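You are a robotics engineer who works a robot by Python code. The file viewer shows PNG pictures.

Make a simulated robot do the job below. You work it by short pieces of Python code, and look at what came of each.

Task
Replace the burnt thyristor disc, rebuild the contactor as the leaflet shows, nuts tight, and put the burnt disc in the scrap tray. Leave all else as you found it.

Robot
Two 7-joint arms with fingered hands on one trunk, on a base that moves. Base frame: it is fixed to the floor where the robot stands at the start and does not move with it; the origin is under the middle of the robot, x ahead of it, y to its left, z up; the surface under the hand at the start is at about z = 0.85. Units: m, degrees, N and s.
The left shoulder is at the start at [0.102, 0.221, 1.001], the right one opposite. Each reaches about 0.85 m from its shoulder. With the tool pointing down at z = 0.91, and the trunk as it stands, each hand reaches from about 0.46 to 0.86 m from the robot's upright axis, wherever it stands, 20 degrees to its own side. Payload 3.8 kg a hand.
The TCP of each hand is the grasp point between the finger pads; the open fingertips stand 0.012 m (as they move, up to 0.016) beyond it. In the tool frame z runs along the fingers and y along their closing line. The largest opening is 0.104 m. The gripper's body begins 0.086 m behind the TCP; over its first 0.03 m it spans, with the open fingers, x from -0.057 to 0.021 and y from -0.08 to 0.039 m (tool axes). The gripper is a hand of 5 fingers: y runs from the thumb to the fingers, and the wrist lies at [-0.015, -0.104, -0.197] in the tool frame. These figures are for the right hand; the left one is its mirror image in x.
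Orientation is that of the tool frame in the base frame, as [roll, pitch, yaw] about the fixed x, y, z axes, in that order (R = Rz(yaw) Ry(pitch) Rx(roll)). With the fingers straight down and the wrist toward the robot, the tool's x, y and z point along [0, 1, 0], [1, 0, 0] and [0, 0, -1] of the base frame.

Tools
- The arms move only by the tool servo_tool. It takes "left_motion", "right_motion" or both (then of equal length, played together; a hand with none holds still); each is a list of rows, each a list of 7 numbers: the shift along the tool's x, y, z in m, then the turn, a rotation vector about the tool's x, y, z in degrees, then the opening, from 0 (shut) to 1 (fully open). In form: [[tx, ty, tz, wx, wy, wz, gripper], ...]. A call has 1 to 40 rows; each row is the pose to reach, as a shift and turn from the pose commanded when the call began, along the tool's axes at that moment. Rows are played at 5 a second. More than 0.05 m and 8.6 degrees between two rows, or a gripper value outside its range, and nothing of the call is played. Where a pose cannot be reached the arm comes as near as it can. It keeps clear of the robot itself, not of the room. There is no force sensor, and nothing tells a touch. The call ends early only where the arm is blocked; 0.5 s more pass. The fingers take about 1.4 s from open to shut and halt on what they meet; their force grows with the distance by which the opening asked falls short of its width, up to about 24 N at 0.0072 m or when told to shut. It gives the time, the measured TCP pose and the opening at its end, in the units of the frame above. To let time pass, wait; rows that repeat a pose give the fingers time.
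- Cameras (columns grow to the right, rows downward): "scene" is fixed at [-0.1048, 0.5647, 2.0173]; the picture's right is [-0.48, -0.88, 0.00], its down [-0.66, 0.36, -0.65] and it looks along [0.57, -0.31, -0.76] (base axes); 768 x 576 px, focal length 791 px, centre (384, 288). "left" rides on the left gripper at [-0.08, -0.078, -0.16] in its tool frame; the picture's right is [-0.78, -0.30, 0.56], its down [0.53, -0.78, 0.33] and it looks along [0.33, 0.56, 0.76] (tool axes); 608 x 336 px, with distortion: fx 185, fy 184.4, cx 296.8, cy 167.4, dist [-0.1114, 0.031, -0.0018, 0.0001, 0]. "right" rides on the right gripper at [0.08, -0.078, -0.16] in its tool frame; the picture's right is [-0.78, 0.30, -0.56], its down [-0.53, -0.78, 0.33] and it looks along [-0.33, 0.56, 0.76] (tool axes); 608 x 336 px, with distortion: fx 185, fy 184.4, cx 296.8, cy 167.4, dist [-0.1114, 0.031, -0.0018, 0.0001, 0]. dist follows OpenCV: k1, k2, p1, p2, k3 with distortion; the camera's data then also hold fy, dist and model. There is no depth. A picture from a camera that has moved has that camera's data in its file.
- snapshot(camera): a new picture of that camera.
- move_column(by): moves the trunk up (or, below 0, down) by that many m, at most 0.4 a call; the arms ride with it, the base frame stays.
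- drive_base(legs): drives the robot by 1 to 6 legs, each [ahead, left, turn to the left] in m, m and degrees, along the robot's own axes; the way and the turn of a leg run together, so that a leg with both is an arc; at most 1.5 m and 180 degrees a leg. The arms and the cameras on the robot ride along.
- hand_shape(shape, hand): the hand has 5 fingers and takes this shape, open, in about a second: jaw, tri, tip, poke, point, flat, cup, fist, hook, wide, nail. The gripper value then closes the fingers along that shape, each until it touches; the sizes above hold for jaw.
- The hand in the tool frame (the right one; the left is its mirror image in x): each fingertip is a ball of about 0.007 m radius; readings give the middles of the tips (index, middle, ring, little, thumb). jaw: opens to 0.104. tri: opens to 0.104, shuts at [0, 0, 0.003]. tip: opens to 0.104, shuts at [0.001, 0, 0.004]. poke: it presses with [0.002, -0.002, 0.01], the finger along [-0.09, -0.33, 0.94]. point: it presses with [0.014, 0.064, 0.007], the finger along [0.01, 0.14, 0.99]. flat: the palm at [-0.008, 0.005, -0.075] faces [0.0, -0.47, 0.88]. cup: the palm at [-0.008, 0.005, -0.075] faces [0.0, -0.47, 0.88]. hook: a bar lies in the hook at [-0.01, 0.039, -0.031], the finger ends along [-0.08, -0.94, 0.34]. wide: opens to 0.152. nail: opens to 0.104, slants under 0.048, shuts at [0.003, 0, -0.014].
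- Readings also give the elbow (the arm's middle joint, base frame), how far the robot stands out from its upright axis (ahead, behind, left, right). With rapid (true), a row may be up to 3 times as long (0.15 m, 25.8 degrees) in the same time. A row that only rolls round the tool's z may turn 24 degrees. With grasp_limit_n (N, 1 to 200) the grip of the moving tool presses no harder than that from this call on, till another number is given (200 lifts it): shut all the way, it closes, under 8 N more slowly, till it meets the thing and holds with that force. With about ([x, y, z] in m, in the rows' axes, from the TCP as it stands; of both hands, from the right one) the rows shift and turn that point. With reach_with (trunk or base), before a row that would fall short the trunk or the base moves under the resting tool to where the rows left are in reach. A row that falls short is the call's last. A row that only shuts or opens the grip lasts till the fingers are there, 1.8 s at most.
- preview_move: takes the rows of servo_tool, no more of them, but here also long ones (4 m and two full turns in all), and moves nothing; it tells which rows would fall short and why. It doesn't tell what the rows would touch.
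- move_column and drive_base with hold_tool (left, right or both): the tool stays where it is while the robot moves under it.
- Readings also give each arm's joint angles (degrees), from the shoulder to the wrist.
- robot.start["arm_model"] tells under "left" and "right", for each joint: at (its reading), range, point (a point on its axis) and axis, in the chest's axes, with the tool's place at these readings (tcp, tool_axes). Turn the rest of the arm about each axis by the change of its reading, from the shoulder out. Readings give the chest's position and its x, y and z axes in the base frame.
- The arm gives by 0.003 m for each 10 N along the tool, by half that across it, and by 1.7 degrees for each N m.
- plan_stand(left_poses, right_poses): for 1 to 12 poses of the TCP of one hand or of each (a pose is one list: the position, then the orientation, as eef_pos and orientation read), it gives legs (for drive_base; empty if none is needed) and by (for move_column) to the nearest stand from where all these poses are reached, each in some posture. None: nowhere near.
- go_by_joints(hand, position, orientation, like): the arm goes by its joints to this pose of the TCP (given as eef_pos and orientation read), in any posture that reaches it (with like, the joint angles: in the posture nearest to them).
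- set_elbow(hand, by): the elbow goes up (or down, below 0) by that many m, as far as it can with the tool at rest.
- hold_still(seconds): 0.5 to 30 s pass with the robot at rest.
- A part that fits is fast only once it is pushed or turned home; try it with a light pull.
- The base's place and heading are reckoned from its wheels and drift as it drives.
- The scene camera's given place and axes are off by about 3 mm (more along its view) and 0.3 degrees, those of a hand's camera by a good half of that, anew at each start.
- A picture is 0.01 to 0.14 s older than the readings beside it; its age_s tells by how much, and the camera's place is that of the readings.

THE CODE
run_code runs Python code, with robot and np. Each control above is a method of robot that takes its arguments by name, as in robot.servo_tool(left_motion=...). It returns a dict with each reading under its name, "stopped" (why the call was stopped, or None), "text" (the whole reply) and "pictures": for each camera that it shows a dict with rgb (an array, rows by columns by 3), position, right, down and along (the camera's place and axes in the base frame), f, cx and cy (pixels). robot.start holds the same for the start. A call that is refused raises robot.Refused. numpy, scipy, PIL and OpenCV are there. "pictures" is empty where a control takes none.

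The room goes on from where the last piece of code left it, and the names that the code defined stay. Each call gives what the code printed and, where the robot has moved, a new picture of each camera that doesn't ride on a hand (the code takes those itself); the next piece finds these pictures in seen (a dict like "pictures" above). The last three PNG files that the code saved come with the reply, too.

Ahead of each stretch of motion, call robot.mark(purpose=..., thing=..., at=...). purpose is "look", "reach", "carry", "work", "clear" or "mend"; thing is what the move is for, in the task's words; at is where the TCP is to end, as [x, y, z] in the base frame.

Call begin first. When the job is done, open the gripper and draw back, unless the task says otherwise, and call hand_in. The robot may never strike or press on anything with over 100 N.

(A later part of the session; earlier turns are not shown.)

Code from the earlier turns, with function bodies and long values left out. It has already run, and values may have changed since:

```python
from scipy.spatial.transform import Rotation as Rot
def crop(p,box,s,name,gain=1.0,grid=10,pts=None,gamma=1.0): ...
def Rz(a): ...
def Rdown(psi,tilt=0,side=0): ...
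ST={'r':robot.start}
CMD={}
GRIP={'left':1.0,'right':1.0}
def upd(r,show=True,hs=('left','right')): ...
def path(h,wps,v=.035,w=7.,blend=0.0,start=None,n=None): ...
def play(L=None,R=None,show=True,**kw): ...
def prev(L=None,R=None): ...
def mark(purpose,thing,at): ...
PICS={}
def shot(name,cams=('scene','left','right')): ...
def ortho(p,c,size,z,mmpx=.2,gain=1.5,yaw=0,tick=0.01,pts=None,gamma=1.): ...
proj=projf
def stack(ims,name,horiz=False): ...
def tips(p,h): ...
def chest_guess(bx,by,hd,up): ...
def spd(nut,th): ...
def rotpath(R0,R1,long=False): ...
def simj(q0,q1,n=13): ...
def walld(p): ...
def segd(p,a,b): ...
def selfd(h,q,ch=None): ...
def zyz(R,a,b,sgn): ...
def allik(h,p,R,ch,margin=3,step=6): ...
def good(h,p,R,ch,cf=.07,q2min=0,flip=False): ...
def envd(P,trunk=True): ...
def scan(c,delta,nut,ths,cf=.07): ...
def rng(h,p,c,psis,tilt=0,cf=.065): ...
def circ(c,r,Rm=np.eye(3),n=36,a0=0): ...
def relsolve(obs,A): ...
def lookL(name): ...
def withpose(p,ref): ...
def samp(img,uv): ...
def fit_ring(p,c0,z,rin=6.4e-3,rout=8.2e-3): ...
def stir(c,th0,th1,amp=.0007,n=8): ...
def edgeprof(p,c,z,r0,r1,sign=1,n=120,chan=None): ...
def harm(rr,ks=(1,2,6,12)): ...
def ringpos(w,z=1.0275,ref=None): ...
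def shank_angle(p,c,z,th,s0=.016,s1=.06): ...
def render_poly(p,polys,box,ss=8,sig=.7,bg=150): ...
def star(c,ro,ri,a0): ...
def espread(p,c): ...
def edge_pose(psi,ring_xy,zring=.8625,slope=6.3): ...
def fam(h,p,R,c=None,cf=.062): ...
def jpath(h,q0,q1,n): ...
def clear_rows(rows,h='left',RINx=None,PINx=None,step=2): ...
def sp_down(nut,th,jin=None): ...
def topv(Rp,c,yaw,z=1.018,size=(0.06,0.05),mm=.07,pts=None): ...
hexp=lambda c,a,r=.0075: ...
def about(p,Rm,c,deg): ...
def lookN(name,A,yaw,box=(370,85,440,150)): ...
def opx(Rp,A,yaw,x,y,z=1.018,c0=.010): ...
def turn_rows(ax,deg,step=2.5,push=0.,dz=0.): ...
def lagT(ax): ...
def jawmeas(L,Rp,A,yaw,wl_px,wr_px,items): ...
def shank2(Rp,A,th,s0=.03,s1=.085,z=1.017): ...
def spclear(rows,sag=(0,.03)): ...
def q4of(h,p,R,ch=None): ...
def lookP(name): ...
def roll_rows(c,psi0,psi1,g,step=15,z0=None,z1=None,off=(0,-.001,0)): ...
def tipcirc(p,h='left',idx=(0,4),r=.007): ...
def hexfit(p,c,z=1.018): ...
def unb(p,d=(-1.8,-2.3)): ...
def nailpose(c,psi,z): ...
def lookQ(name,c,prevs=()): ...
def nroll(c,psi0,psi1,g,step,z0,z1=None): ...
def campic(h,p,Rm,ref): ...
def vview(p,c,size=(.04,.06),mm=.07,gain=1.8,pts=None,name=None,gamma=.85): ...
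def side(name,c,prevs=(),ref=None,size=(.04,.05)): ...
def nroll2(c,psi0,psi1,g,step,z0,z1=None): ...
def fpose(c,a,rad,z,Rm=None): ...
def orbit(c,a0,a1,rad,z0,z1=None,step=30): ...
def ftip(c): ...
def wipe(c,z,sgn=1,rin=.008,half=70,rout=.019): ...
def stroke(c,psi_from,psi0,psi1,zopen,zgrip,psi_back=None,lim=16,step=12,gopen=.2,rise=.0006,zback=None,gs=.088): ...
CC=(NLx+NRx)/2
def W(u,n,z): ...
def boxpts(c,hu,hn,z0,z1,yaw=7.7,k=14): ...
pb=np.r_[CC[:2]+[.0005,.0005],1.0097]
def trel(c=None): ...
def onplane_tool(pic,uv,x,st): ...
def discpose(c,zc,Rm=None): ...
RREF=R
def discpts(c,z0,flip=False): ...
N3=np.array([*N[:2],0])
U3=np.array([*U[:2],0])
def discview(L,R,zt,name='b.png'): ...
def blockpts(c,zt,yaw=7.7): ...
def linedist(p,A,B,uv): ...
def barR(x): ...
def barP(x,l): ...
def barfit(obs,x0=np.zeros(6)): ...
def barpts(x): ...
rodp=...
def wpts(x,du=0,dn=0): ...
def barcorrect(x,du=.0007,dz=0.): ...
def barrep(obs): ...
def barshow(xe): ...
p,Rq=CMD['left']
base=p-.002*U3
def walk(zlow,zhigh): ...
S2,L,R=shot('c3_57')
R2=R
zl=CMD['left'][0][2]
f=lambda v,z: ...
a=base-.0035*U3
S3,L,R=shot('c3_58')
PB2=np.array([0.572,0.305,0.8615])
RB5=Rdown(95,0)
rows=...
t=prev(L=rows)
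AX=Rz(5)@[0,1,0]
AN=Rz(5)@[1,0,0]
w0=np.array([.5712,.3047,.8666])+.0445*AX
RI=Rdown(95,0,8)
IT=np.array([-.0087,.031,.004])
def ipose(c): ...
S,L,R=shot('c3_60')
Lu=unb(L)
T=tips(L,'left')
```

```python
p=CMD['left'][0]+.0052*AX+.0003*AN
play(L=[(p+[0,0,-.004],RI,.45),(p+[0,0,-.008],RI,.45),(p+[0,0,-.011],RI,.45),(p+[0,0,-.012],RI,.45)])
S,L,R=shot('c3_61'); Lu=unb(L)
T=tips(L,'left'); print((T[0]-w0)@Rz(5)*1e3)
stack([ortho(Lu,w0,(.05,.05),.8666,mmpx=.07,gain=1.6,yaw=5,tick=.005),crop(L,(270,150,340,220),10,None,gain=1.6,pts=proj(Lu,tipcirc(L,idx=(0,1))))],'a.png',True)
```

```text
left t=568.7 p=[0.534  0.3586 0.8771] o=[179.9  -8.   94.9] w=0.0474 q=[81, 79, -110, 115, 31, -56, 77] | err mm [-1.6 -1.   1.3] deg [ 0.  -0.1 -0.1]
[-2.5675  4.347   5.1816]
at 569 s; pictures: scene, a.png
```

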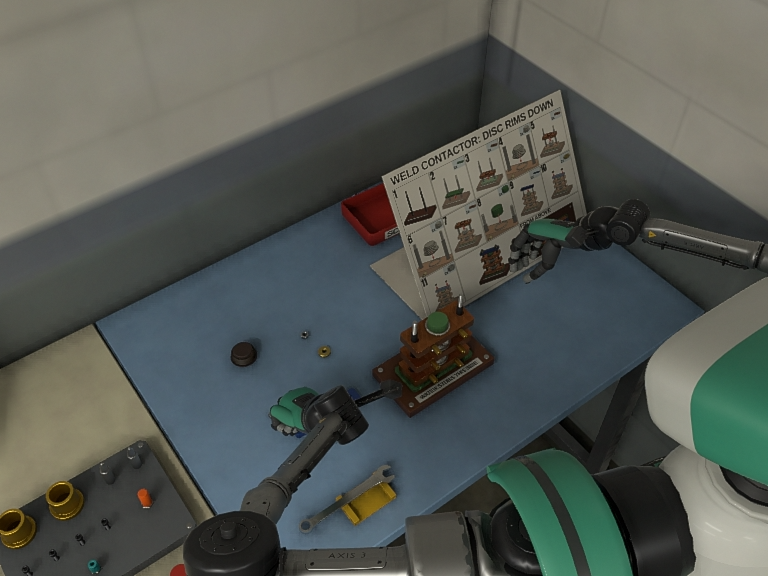

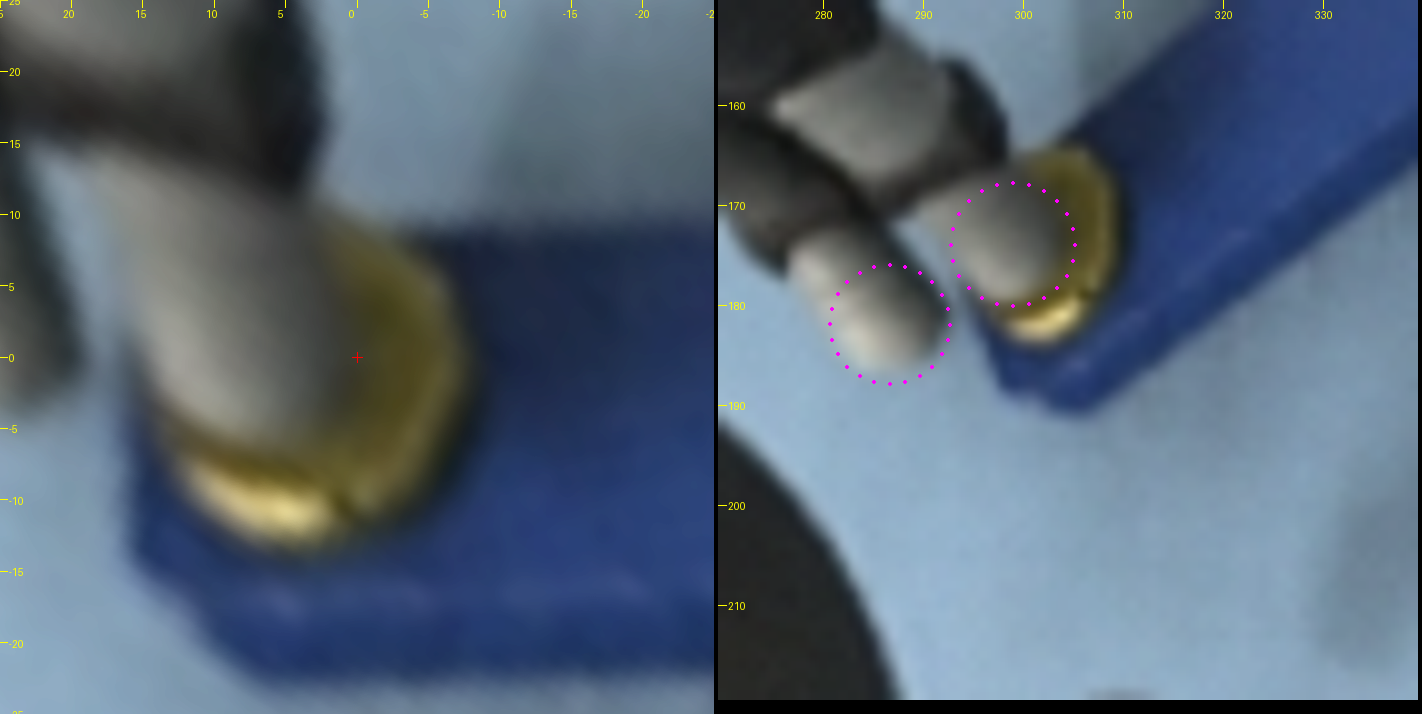

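```python
p=CMD['left'][0]; p2=p-.021*AX+.0008*AN
play(L=path('left',[(p2,RI,.45)],v=.006))
S,La,R=shot('c3_62')
RB6=Rdown(96.6,0); cb3=w0-.043*AX+.0002*AN; pg=np.array([*cb3[:2],.8607])
mark('mend','clamp bar',pg)
play(L=path('left',[(p2+[0,0,.016],RI,.45,.01),(pg+[0,0,.031],RB6,.44),(pg+[0,0,.022],RB6,.44,.01)],v=.02,blend=.4))
S,L,R=shot('c3_63'); Lu=unb(L)
stack([ortho(unb(La),w0-.04*AX,(.05,.14),.8634,mmpx=.11,gain=1.5,yaw=5),ortho(Lu,w0-.04*AX,(.05,.14),.8634,mmpx=.11,gain=1.5,yaw=5)],'b.png')
crop(S,(270,380,370,460),10,'c.png',gain=1.8)
```

```text
left t=570.2 p=[0.5353 0.34   0.8778] o=[179.9  -8.   95.1] w=0.0470 q=[83, 76, -112, 115, 30, -58, 80] | err mm [-2.9  1.3  2. ] deg [ 0.  -0.1  0.1]
left t=571.8 p=[0.5699 0.3066 0.8836] o=[-179.9    0.    96.7] w=0.0462 q=[82, 71, -108, 109, 36, -52, 82] | err mm [-1.4  0.4  0.9] deg [-0.   0.1  0.1]
at 572 s; pictures: scene, b.png, c.png
```

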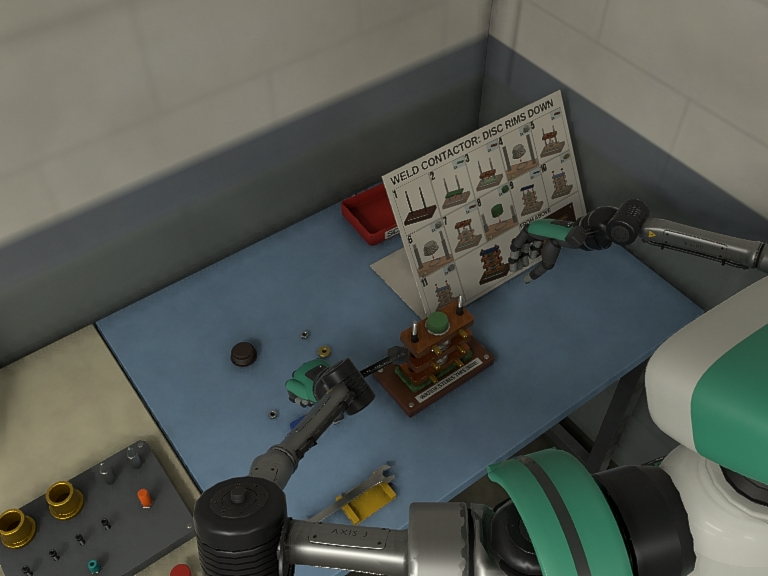

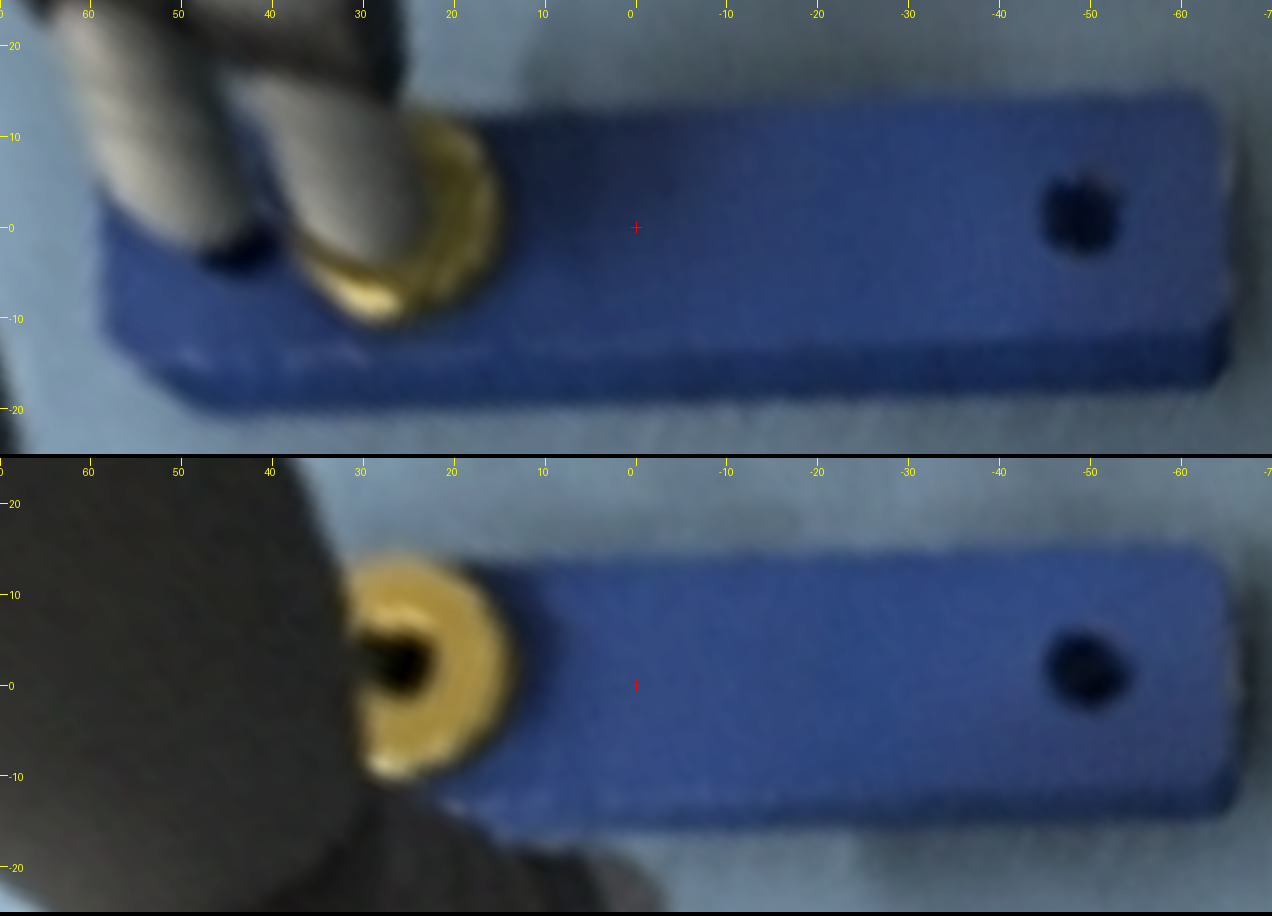

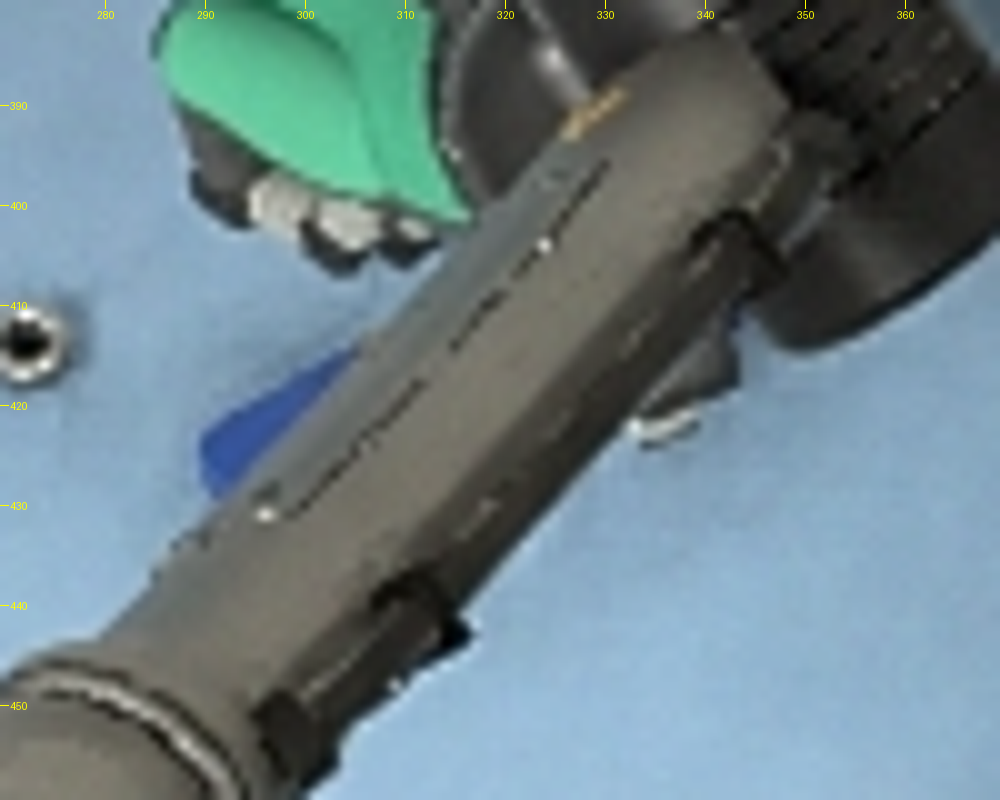

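```python
pg=pg+.0004*AN
play(L=[(pg+[0,0,.013],RB6,.43),(pg+[0,0,.005],RB6,.4),(pg+[0,0,.001],RB6,.38),(pg,RB6,.36),(pg,RB6,.205)],grasp_limit_n=200)
S,La,R=shot('c3_64'); print(np.array(ST['r']['left_fingertips'])[[0,1,4]].round(4).tolist())
mark('carry','clamp bar',pb)
play(L=[(pg+[0,0,z],RB6,.205) for z in (.004,.010,.019,.030)])
S,L,R=shot('c3_65'); print(np.array(ST['r']['left_fingertips'])[[0,1,4]].round(4).tolist())
stack([crop(x_,(280,140,360,225),6,None,gain=1.6) for x_ in (PICS['c3_54','l'],La,L)],'a.png',True)
```

```text
left t=573.6 p=[0.5713 0.3065 0.8621] o=[180.    0.   96.7] w=0.0275 q=[80, 69, -108, 106, 33, -50, 84] | err mm [-0.4  0.3  1.4] deg [0.  0.  0.1]
[[-0.0094, 0.0197, 0.0048], [0.0083, 0.0208, 0.0037], [-0.0007, -0.0209, 0.0026]]
left t=575.0 p=[0.57   0.3058 0.8897] o=[-179.9    0.    96.7] w=0.0250 q=[82, 72, -106, 110, 37, -53, 81] | err mm [-1.7 -0.4 -1. ] deg [-0.   0.1  0.1]
[[-0.0081, 0.0178, 0.0033], [0.0082, 0.0186, 0.0049], [0.0001, -0.02, 0.0026]]
at 575 s; pictures: scene, a.png
```

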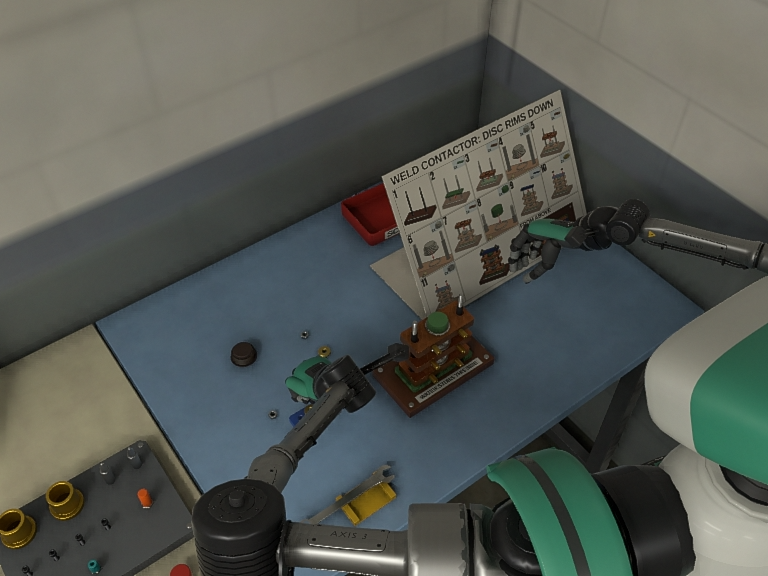

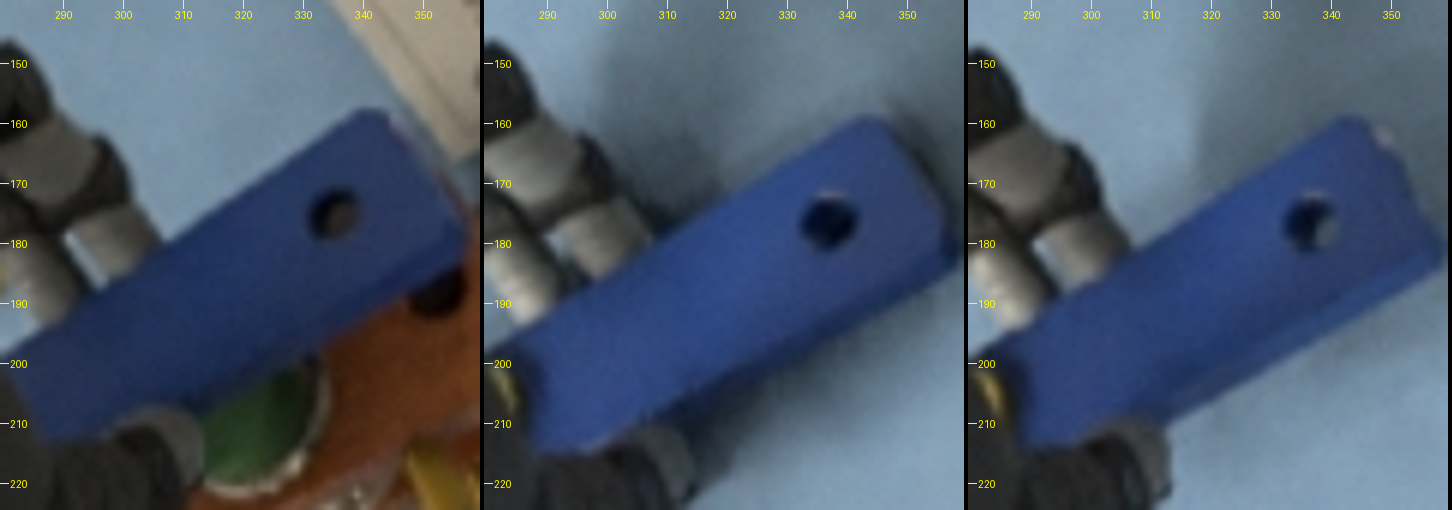

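```python
RB7=Rdown(97.7,-.3)
ph=np.array([*base[:2],1.0415])+.001*N3+.0005*U3
rows=path('left',[(pg+[0,-.005,.11],RB6,.205),(np.array([0.568,0.24,1.05]),RB7,.205),(np.array([*ph[:2],1.053]),RB7,.205),(ph,RB7,.205,.008)],v=.028,blend=.9)
t=prev(L=rows); print(t[:60])
play(L=rows)
S,L,R=shot('c3_66'); print(np.array(ST['r']['left_fingertips'])[[0,1,4]].round(4).tolist())
xe=np.array([0,0,0,0,-1,0]); barshow(xe)
```

```text
every row is in reach
left fingertips at the last pose, as n
left t=578.3 p=[0.5634 0.097  1.0408] o=[-179.6    0.    97.7] w=0.0232 q=[98, 42, -99, 108, 55, -82, 90] | err mm [-2.1 -0.4 -0.7] deg [-0.   0.1 -0. ]
[[-0.0087, 0.0175, 0.0033], [0.0102, 0.0199, 0.0045], [-0.0002, -0.0195, 0.0028]]
at 578 s; pictures: scene, b.png, a.png, c.png
```

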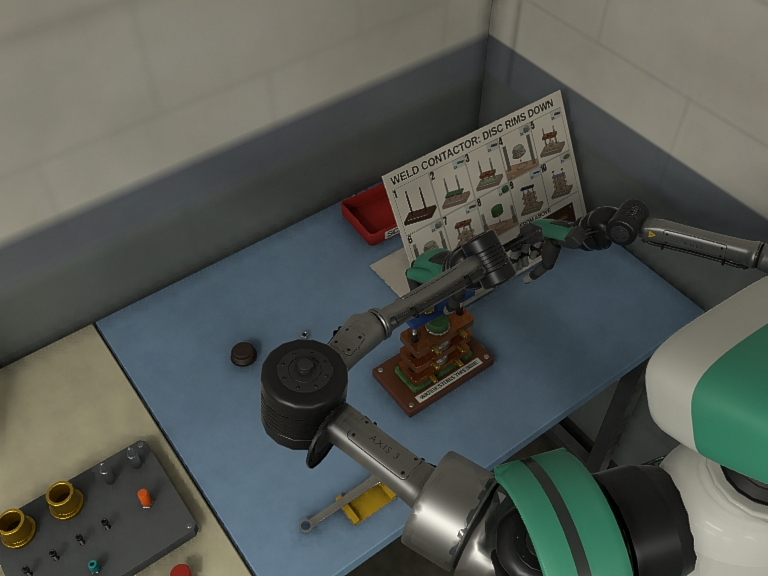

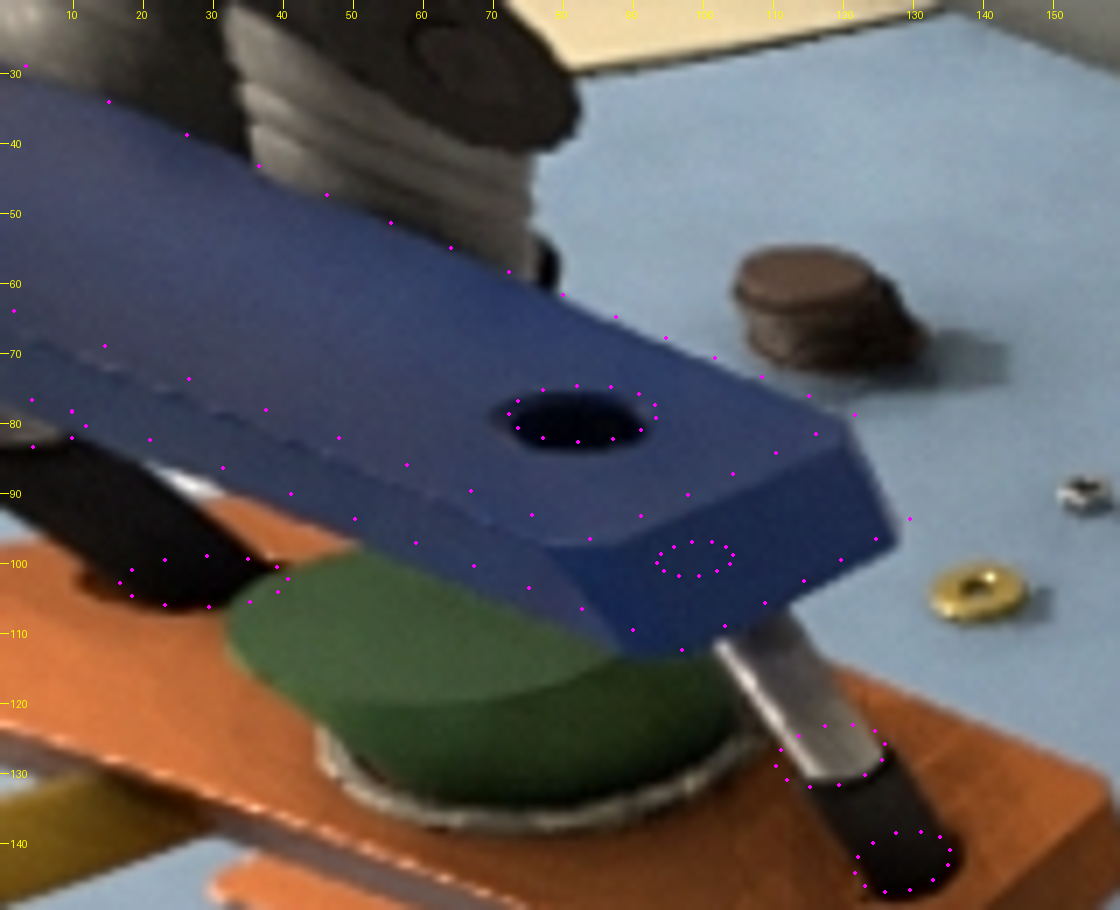

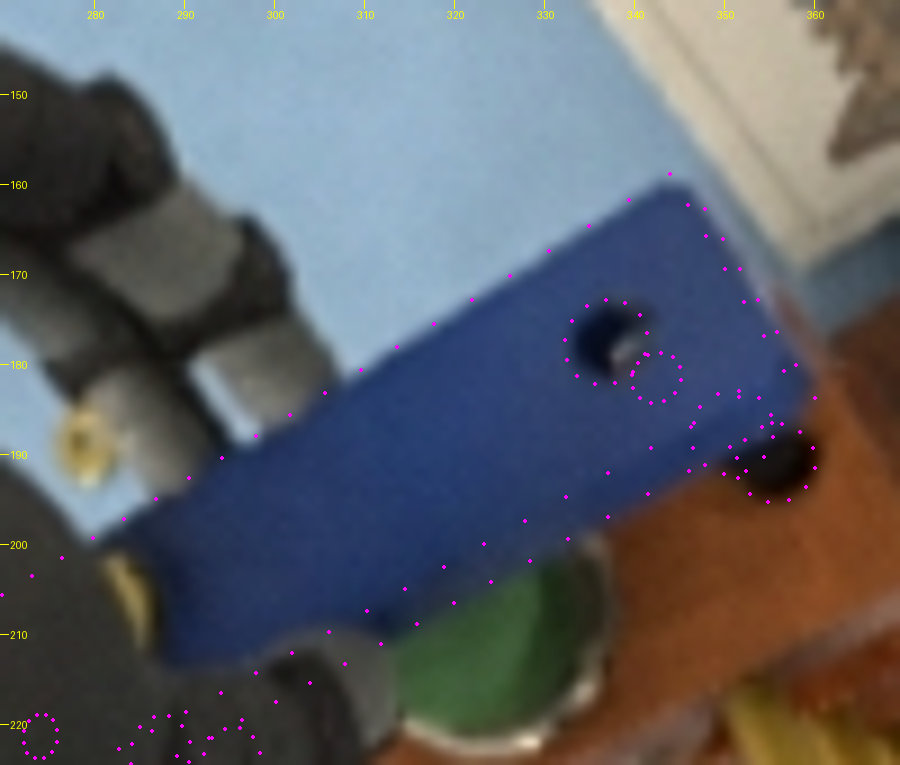

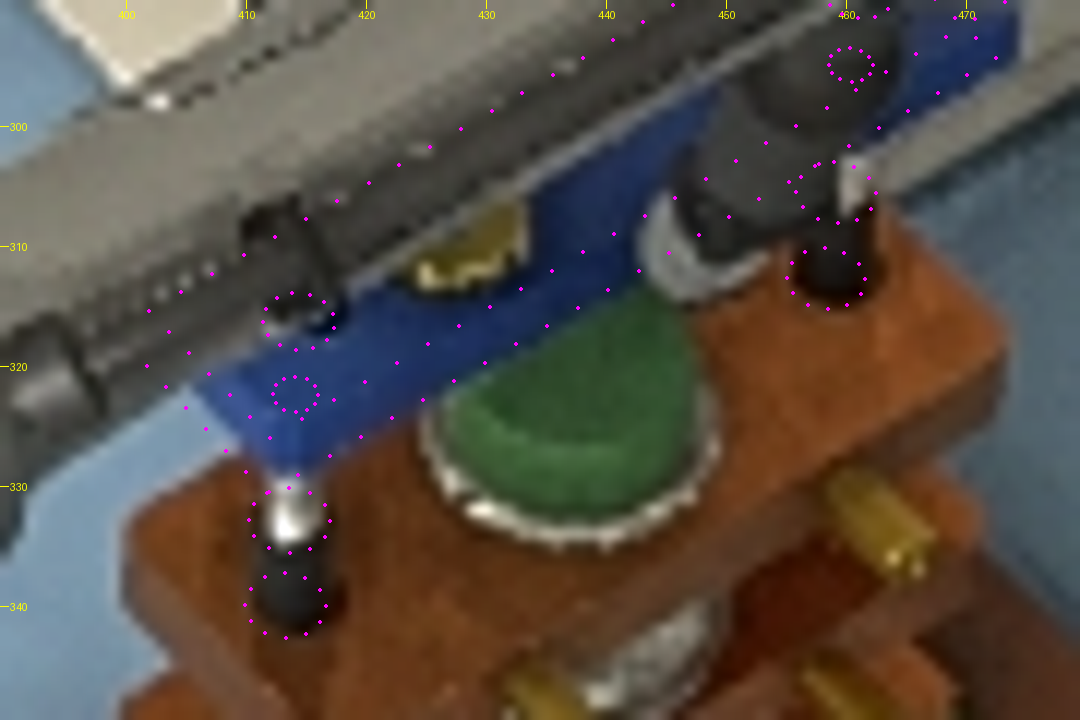

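```python
Rr=withpose(R,RREF); Lu=unb(L); Su=unb(S,(-.5,-.9))
obs=[(Rr,'hole',(81.2,79.5)),(Rr,'nt',(6,68.7)),(Rr,'nt',(68,93.7)),(Rr,'ft',(6,31)),(Rr,'ft',(112,76)),(Rr,'et',(92,96)),(Rr,'et',(118,84.3)),(Rr,'eb',(103,110.3)),(Rr,'eb',(125,98.7)),(Rr,'nb',(22,86.5)),(Rr,'nb',(82,110)),
     (Lu,'hole',(337.4,177.3)),(Lu,'ft',(284,197)),(Lu,'ft',(340,162)),(Lu,'nb',(316,209.3)),(Lu,'nb',(354,188.3)),(Su,'nb',(419,326.6)),(Su,'nb',(435,318)),(Su,'nb',(469,298.8))]
x=barrep(obs)
Rc=Rz(-x[5]); c=barP(x,[0,0,-12]); p,Rm=CMD['left']
q=np.array([*CC[:2],1.0268])+.0007*U3+Rc@(p-c); Rq=Rc@Rm; print((q-p)@Rz(7.7)*1e3)
```

```text
[-2.44 -0.55  1.83  2.77 -0.89  1.01] [ 0.7  1.   0.5  0.6  0.2 -1.3 -0.1 -1.2  0.6 -0.8  1.3  1.   0.7  1.4 -0.8 -1.2 -1.1 -0.8 -0.2  0.5  1. ]
-1 u 0.1 n -1.4 z 1.0275
1 u -0.0 n -3.1 z 1.0322
[ 2.2338  0.5835 -3.0456]
at 578 s; pictures: none, as the robot has not moved
```

```python
Rc=Rot.from_rotvec(N3*np.radians(-1.7)).as_matrix()@Rz(-.9); Rq=Rc@Rm
q=p+.0019*N3+.0007*U3+[0,0,-.002]
play(L=[(q,Rq,.205),(q+[0,0,-.002],Rq,.205),(q+[0,0,-.005],Rq,.205),(q+[0,0,-.008],Rq,.205),(q+[0,0,-.011],Rq,.205)])
S,L,R=shot('c3_67'); print(np.array(ST['r']['left_fingertips'])[[0,1,4]].round(4).tolist())
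xe=np.array([-.3,.3,x[2]-13,1,x[4],0]); barshow(xe)
```

```text
left t=579.8 p=[0.5657 0.0988 1.0286] o=[-179.8    1.6   96.7] w=0.0221 q=[96, 44, -99, 109, 53, -79, 90] | err mm [-1.6  0.5  0.1] deg [ 0.1 -0.1 -0.1]
[[-0.009, 0.0192, 0.0035], [0.0084, 0.0176, 0.0038], [-0.0002, -0.0195, 0.0028]]
at 580 s; pictures: scene, b.png, a.png, c.png
```

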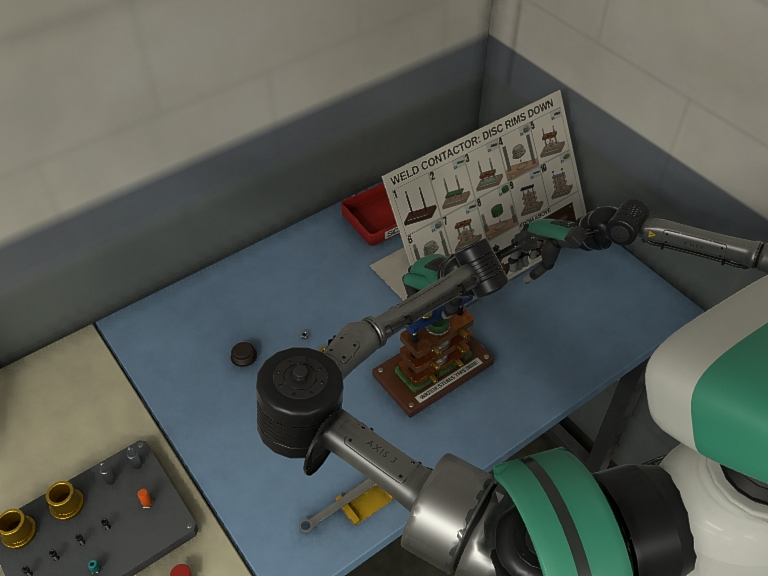

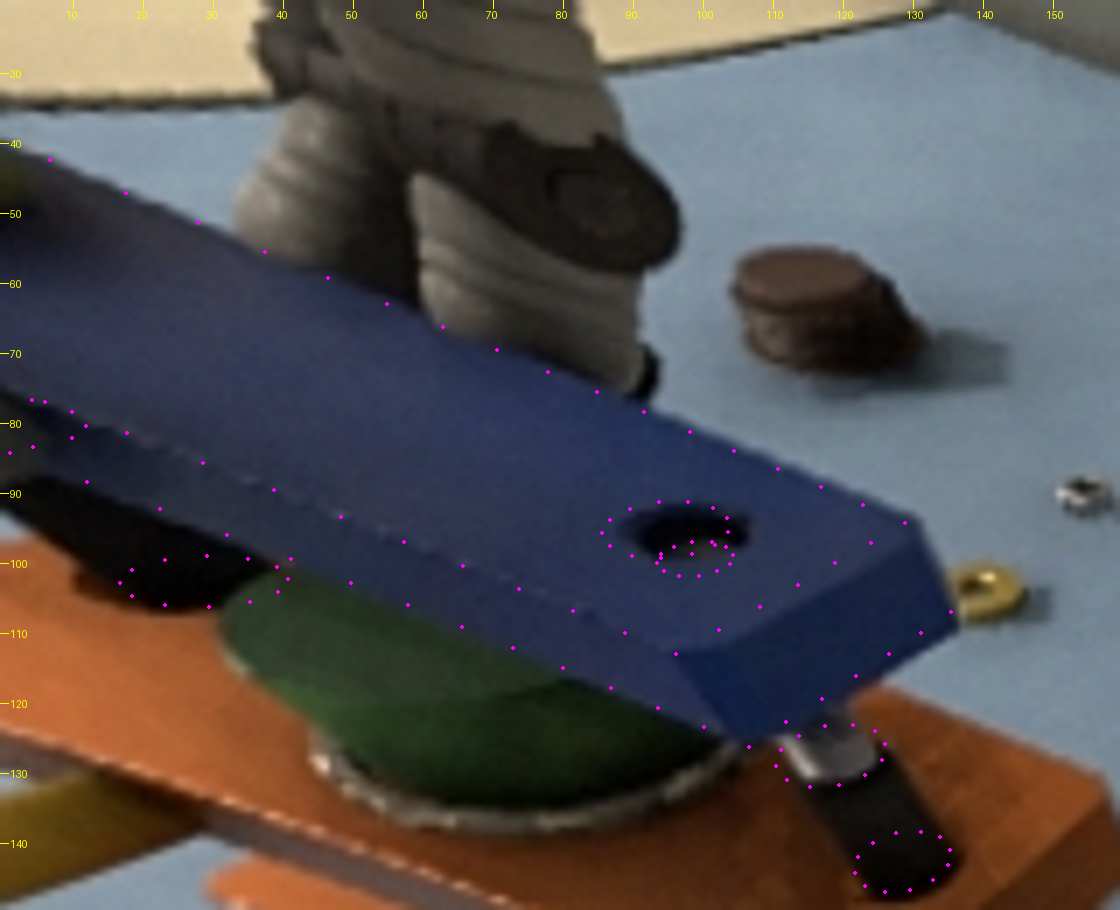

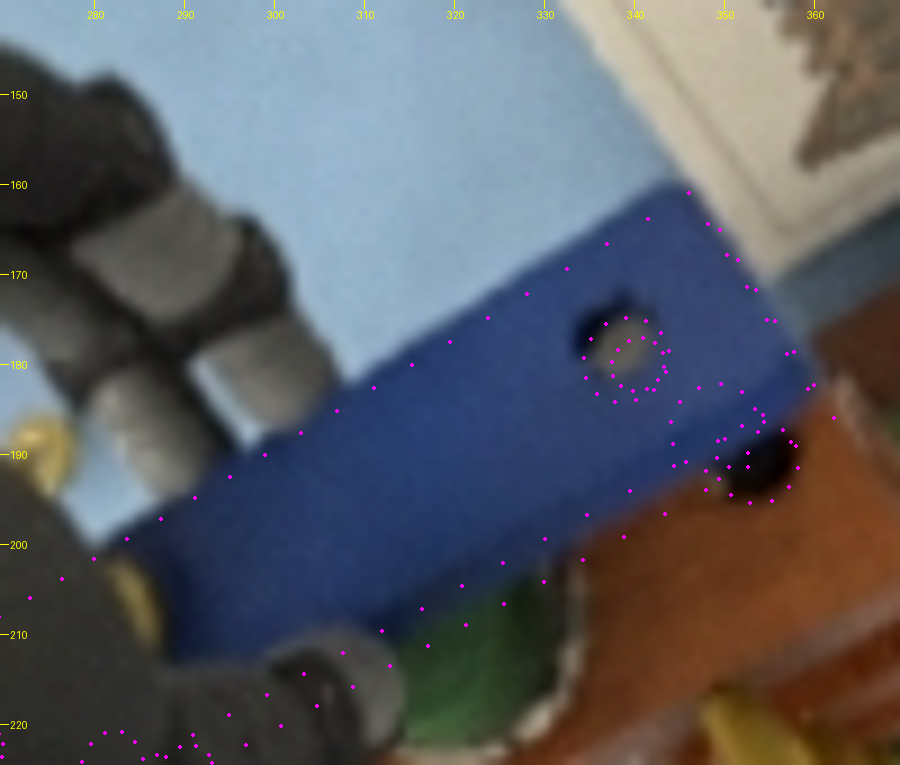

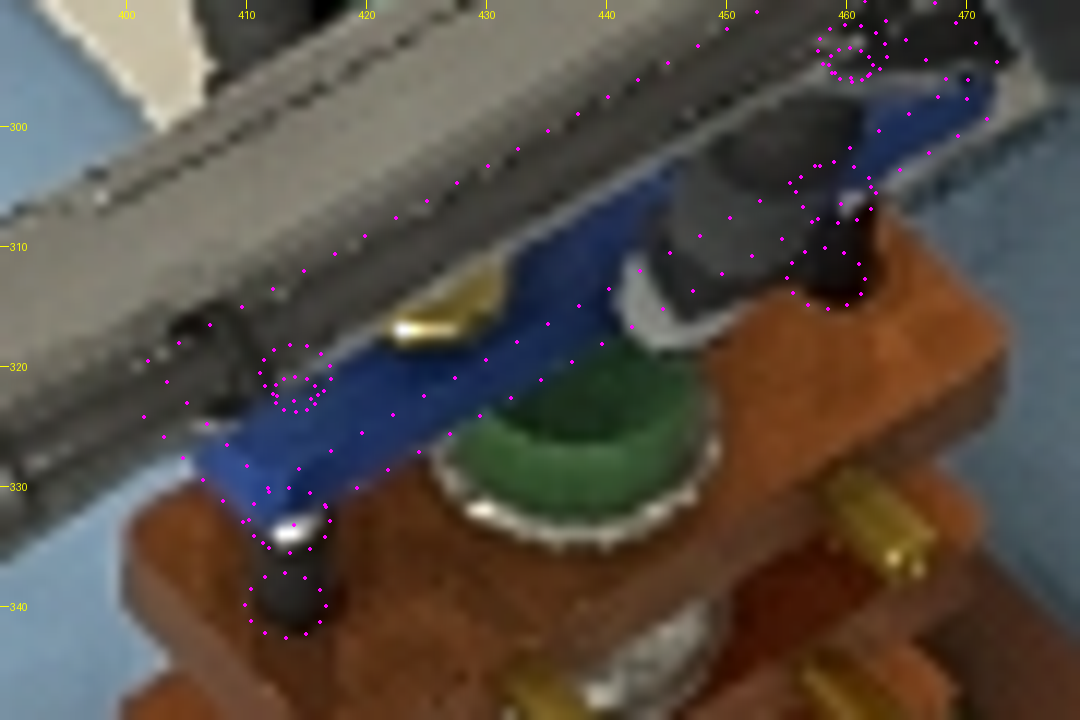

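```python
p,Rm=CMD['left']; Rq=Rot.from_rotvec(N3*np.radians(-1.2)).as_matrix()@Rm
q=np.array([*p[:2],1.0092])-.0006*N3
play(L=path('left',[(q,Rq,.205)],v=.005))
S,L,R=shot('c3_68'); print(np.array(ST['r']['left_fingertips'])[[0,1,4]].round(4).tolist())
xe=np.array([-.3,.3,-30,0,0,0]); barshow(xe)
```

```text
left t=581.3 p=[0.5664 0.0972 1.0163] o=[179.8   3.   96.7] w=0.0203 q=[94, 44, -99, 109, 51, -77, 91] | err mm [-0.3 -1.   7.1] deg [-0.  -0.5 -0.1]
[[-0.008, 0.0123, 0.0036], [0.0079, 0.0147, 0.0044], [-0.0007, -0.0156, 0.0014]]
at 581 s; pictures: scene, b.png, a.png, c.png
```

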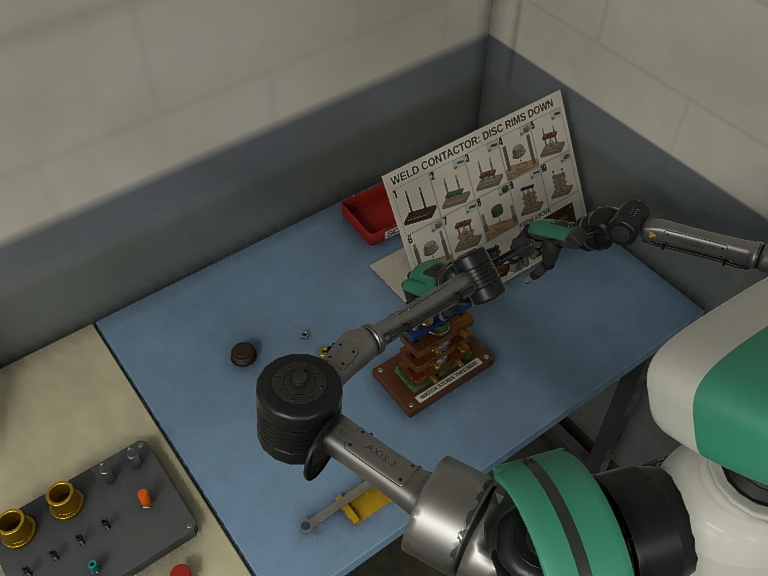

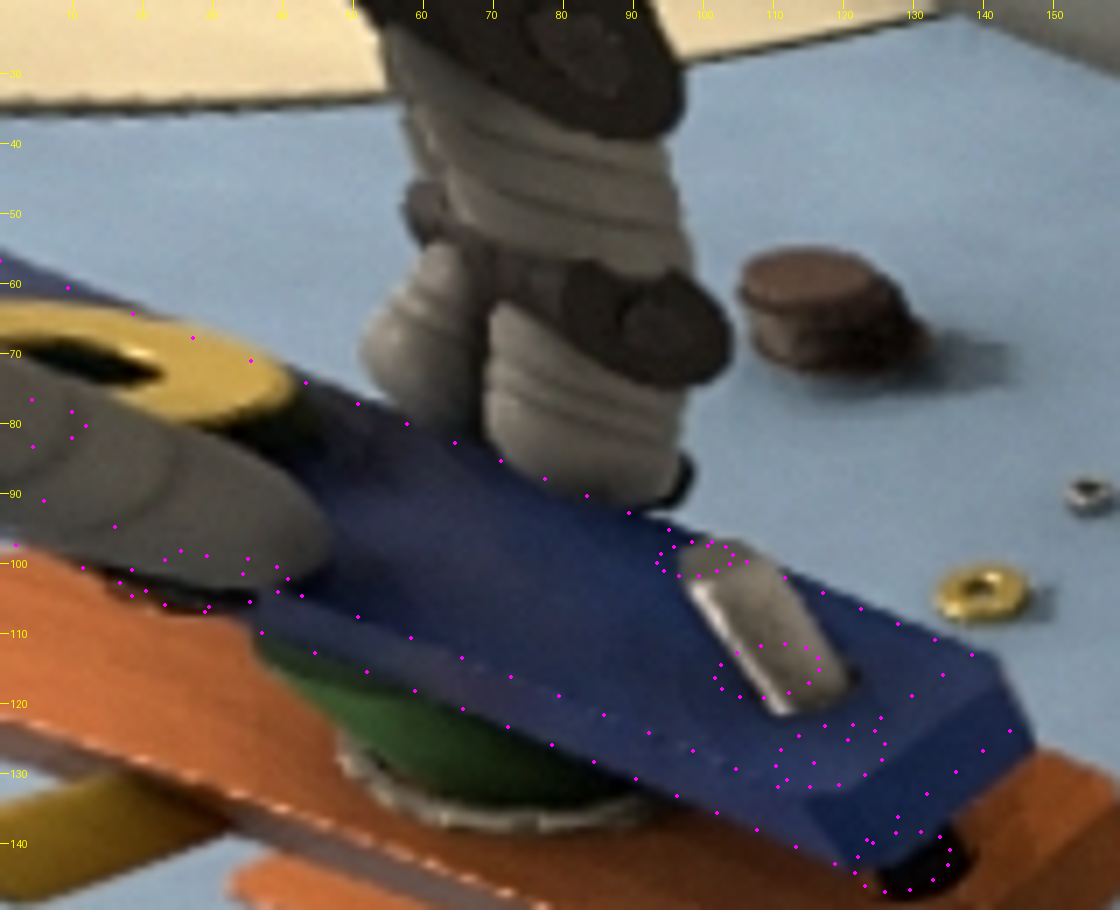

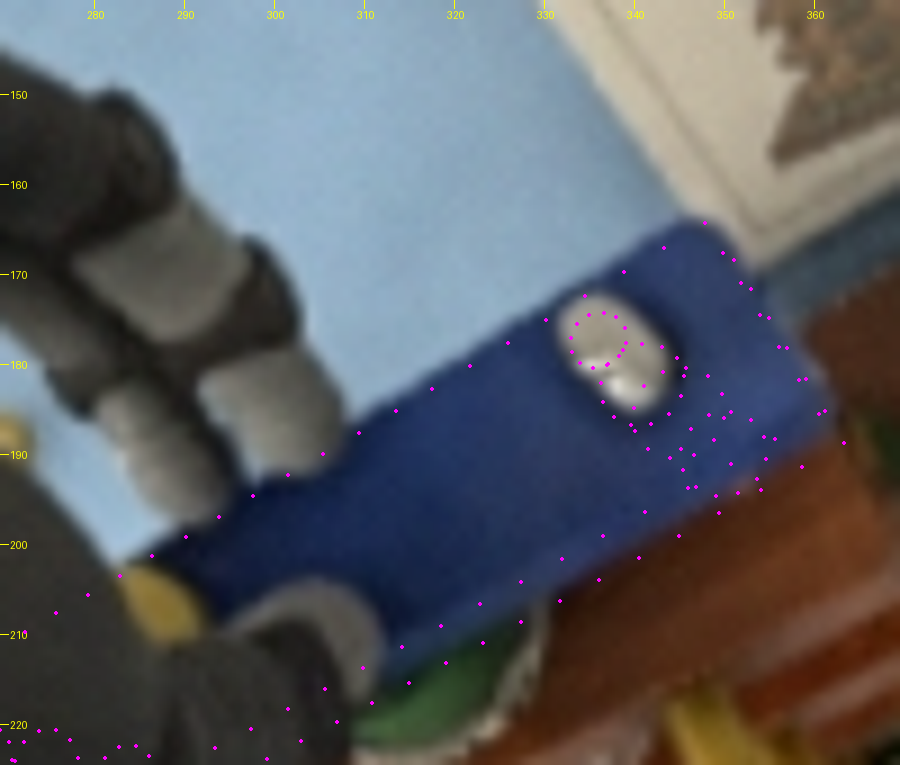

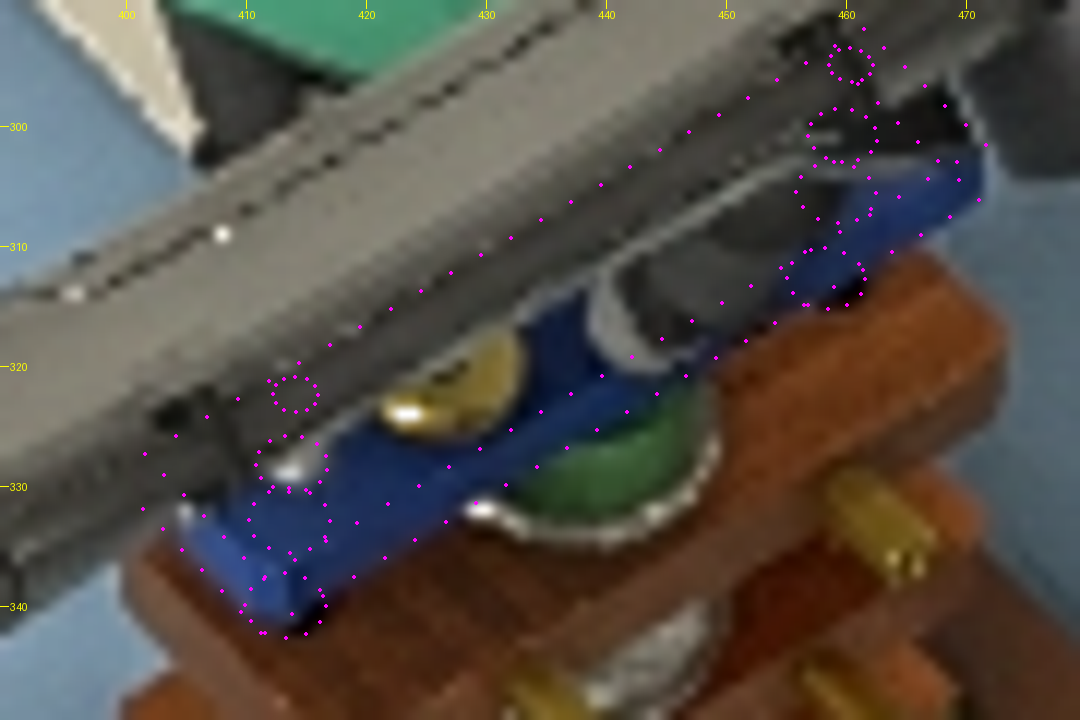

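```python
p,Rm=CMD['left']; R0_=Rdown(97.7)
wl=W(.0285,0,1.0132)
pq,Rq=nailpose(wl,97.7,1.042)
mark('clear','clamp bar',pq)
play(L=path('left',[(np.array([*p[:2],1.024]),Rm,.205,.008),(np.array([*p[:2],1.04]),R0_,.3,.015),(pq,Rq,.4,.02)],blend=.3),show=False)
mark('reach','left washer',[*pq[:2],1.006])
upd(robot.hand_shape(shape='nail',hand='left'),False); GRIP['left']=1.0
play(L=[(pq+[0,0,-.002],Rq,.8),(pq+[0,0,-.005],Rq,.6),(pq+[0,0,-.009],Rq,.45),(pq+[0,0,-.013],Rq,.35),(pq+[0,0,-.016],Rq,.33)])
S,L,R=shot('c3_69'); Lu=unb(L); Rr=withpose(R,RREF)
crop(R,(0,20,160,150),7,'b.png',gain=1.8,pts=proj(Rr,np.vstack([barpts(xe),rodp])))
stack([ortho(Lu,CC,(.06,.14),1.0132,mmpx=.11,gain=1.5,yaw=7.7),ortho(Rr,CC,(.06,.14),1.0132,mmpx=.11,gain=1.5,yaw=7.7)],'a.png')
crop(S,(390,290,480,350),12,'c.png',gain=1.8,pts=proj(unb(S,(-.5,-.9)),np.vstack([barpts(xe),rodp])))
```

```text
left t=585.6 p=[0.559  0.1297 1.0277] o=[-180.    -0.1   97.7] w=0.0421 q=[96, 48, -100, 113, 52, -80, 89] | err mm [-0.6 -0.2  1.7] deg [0.1 0.  0. ]
at 586 s; pictures: scene, b.png, a.png, c.png
```

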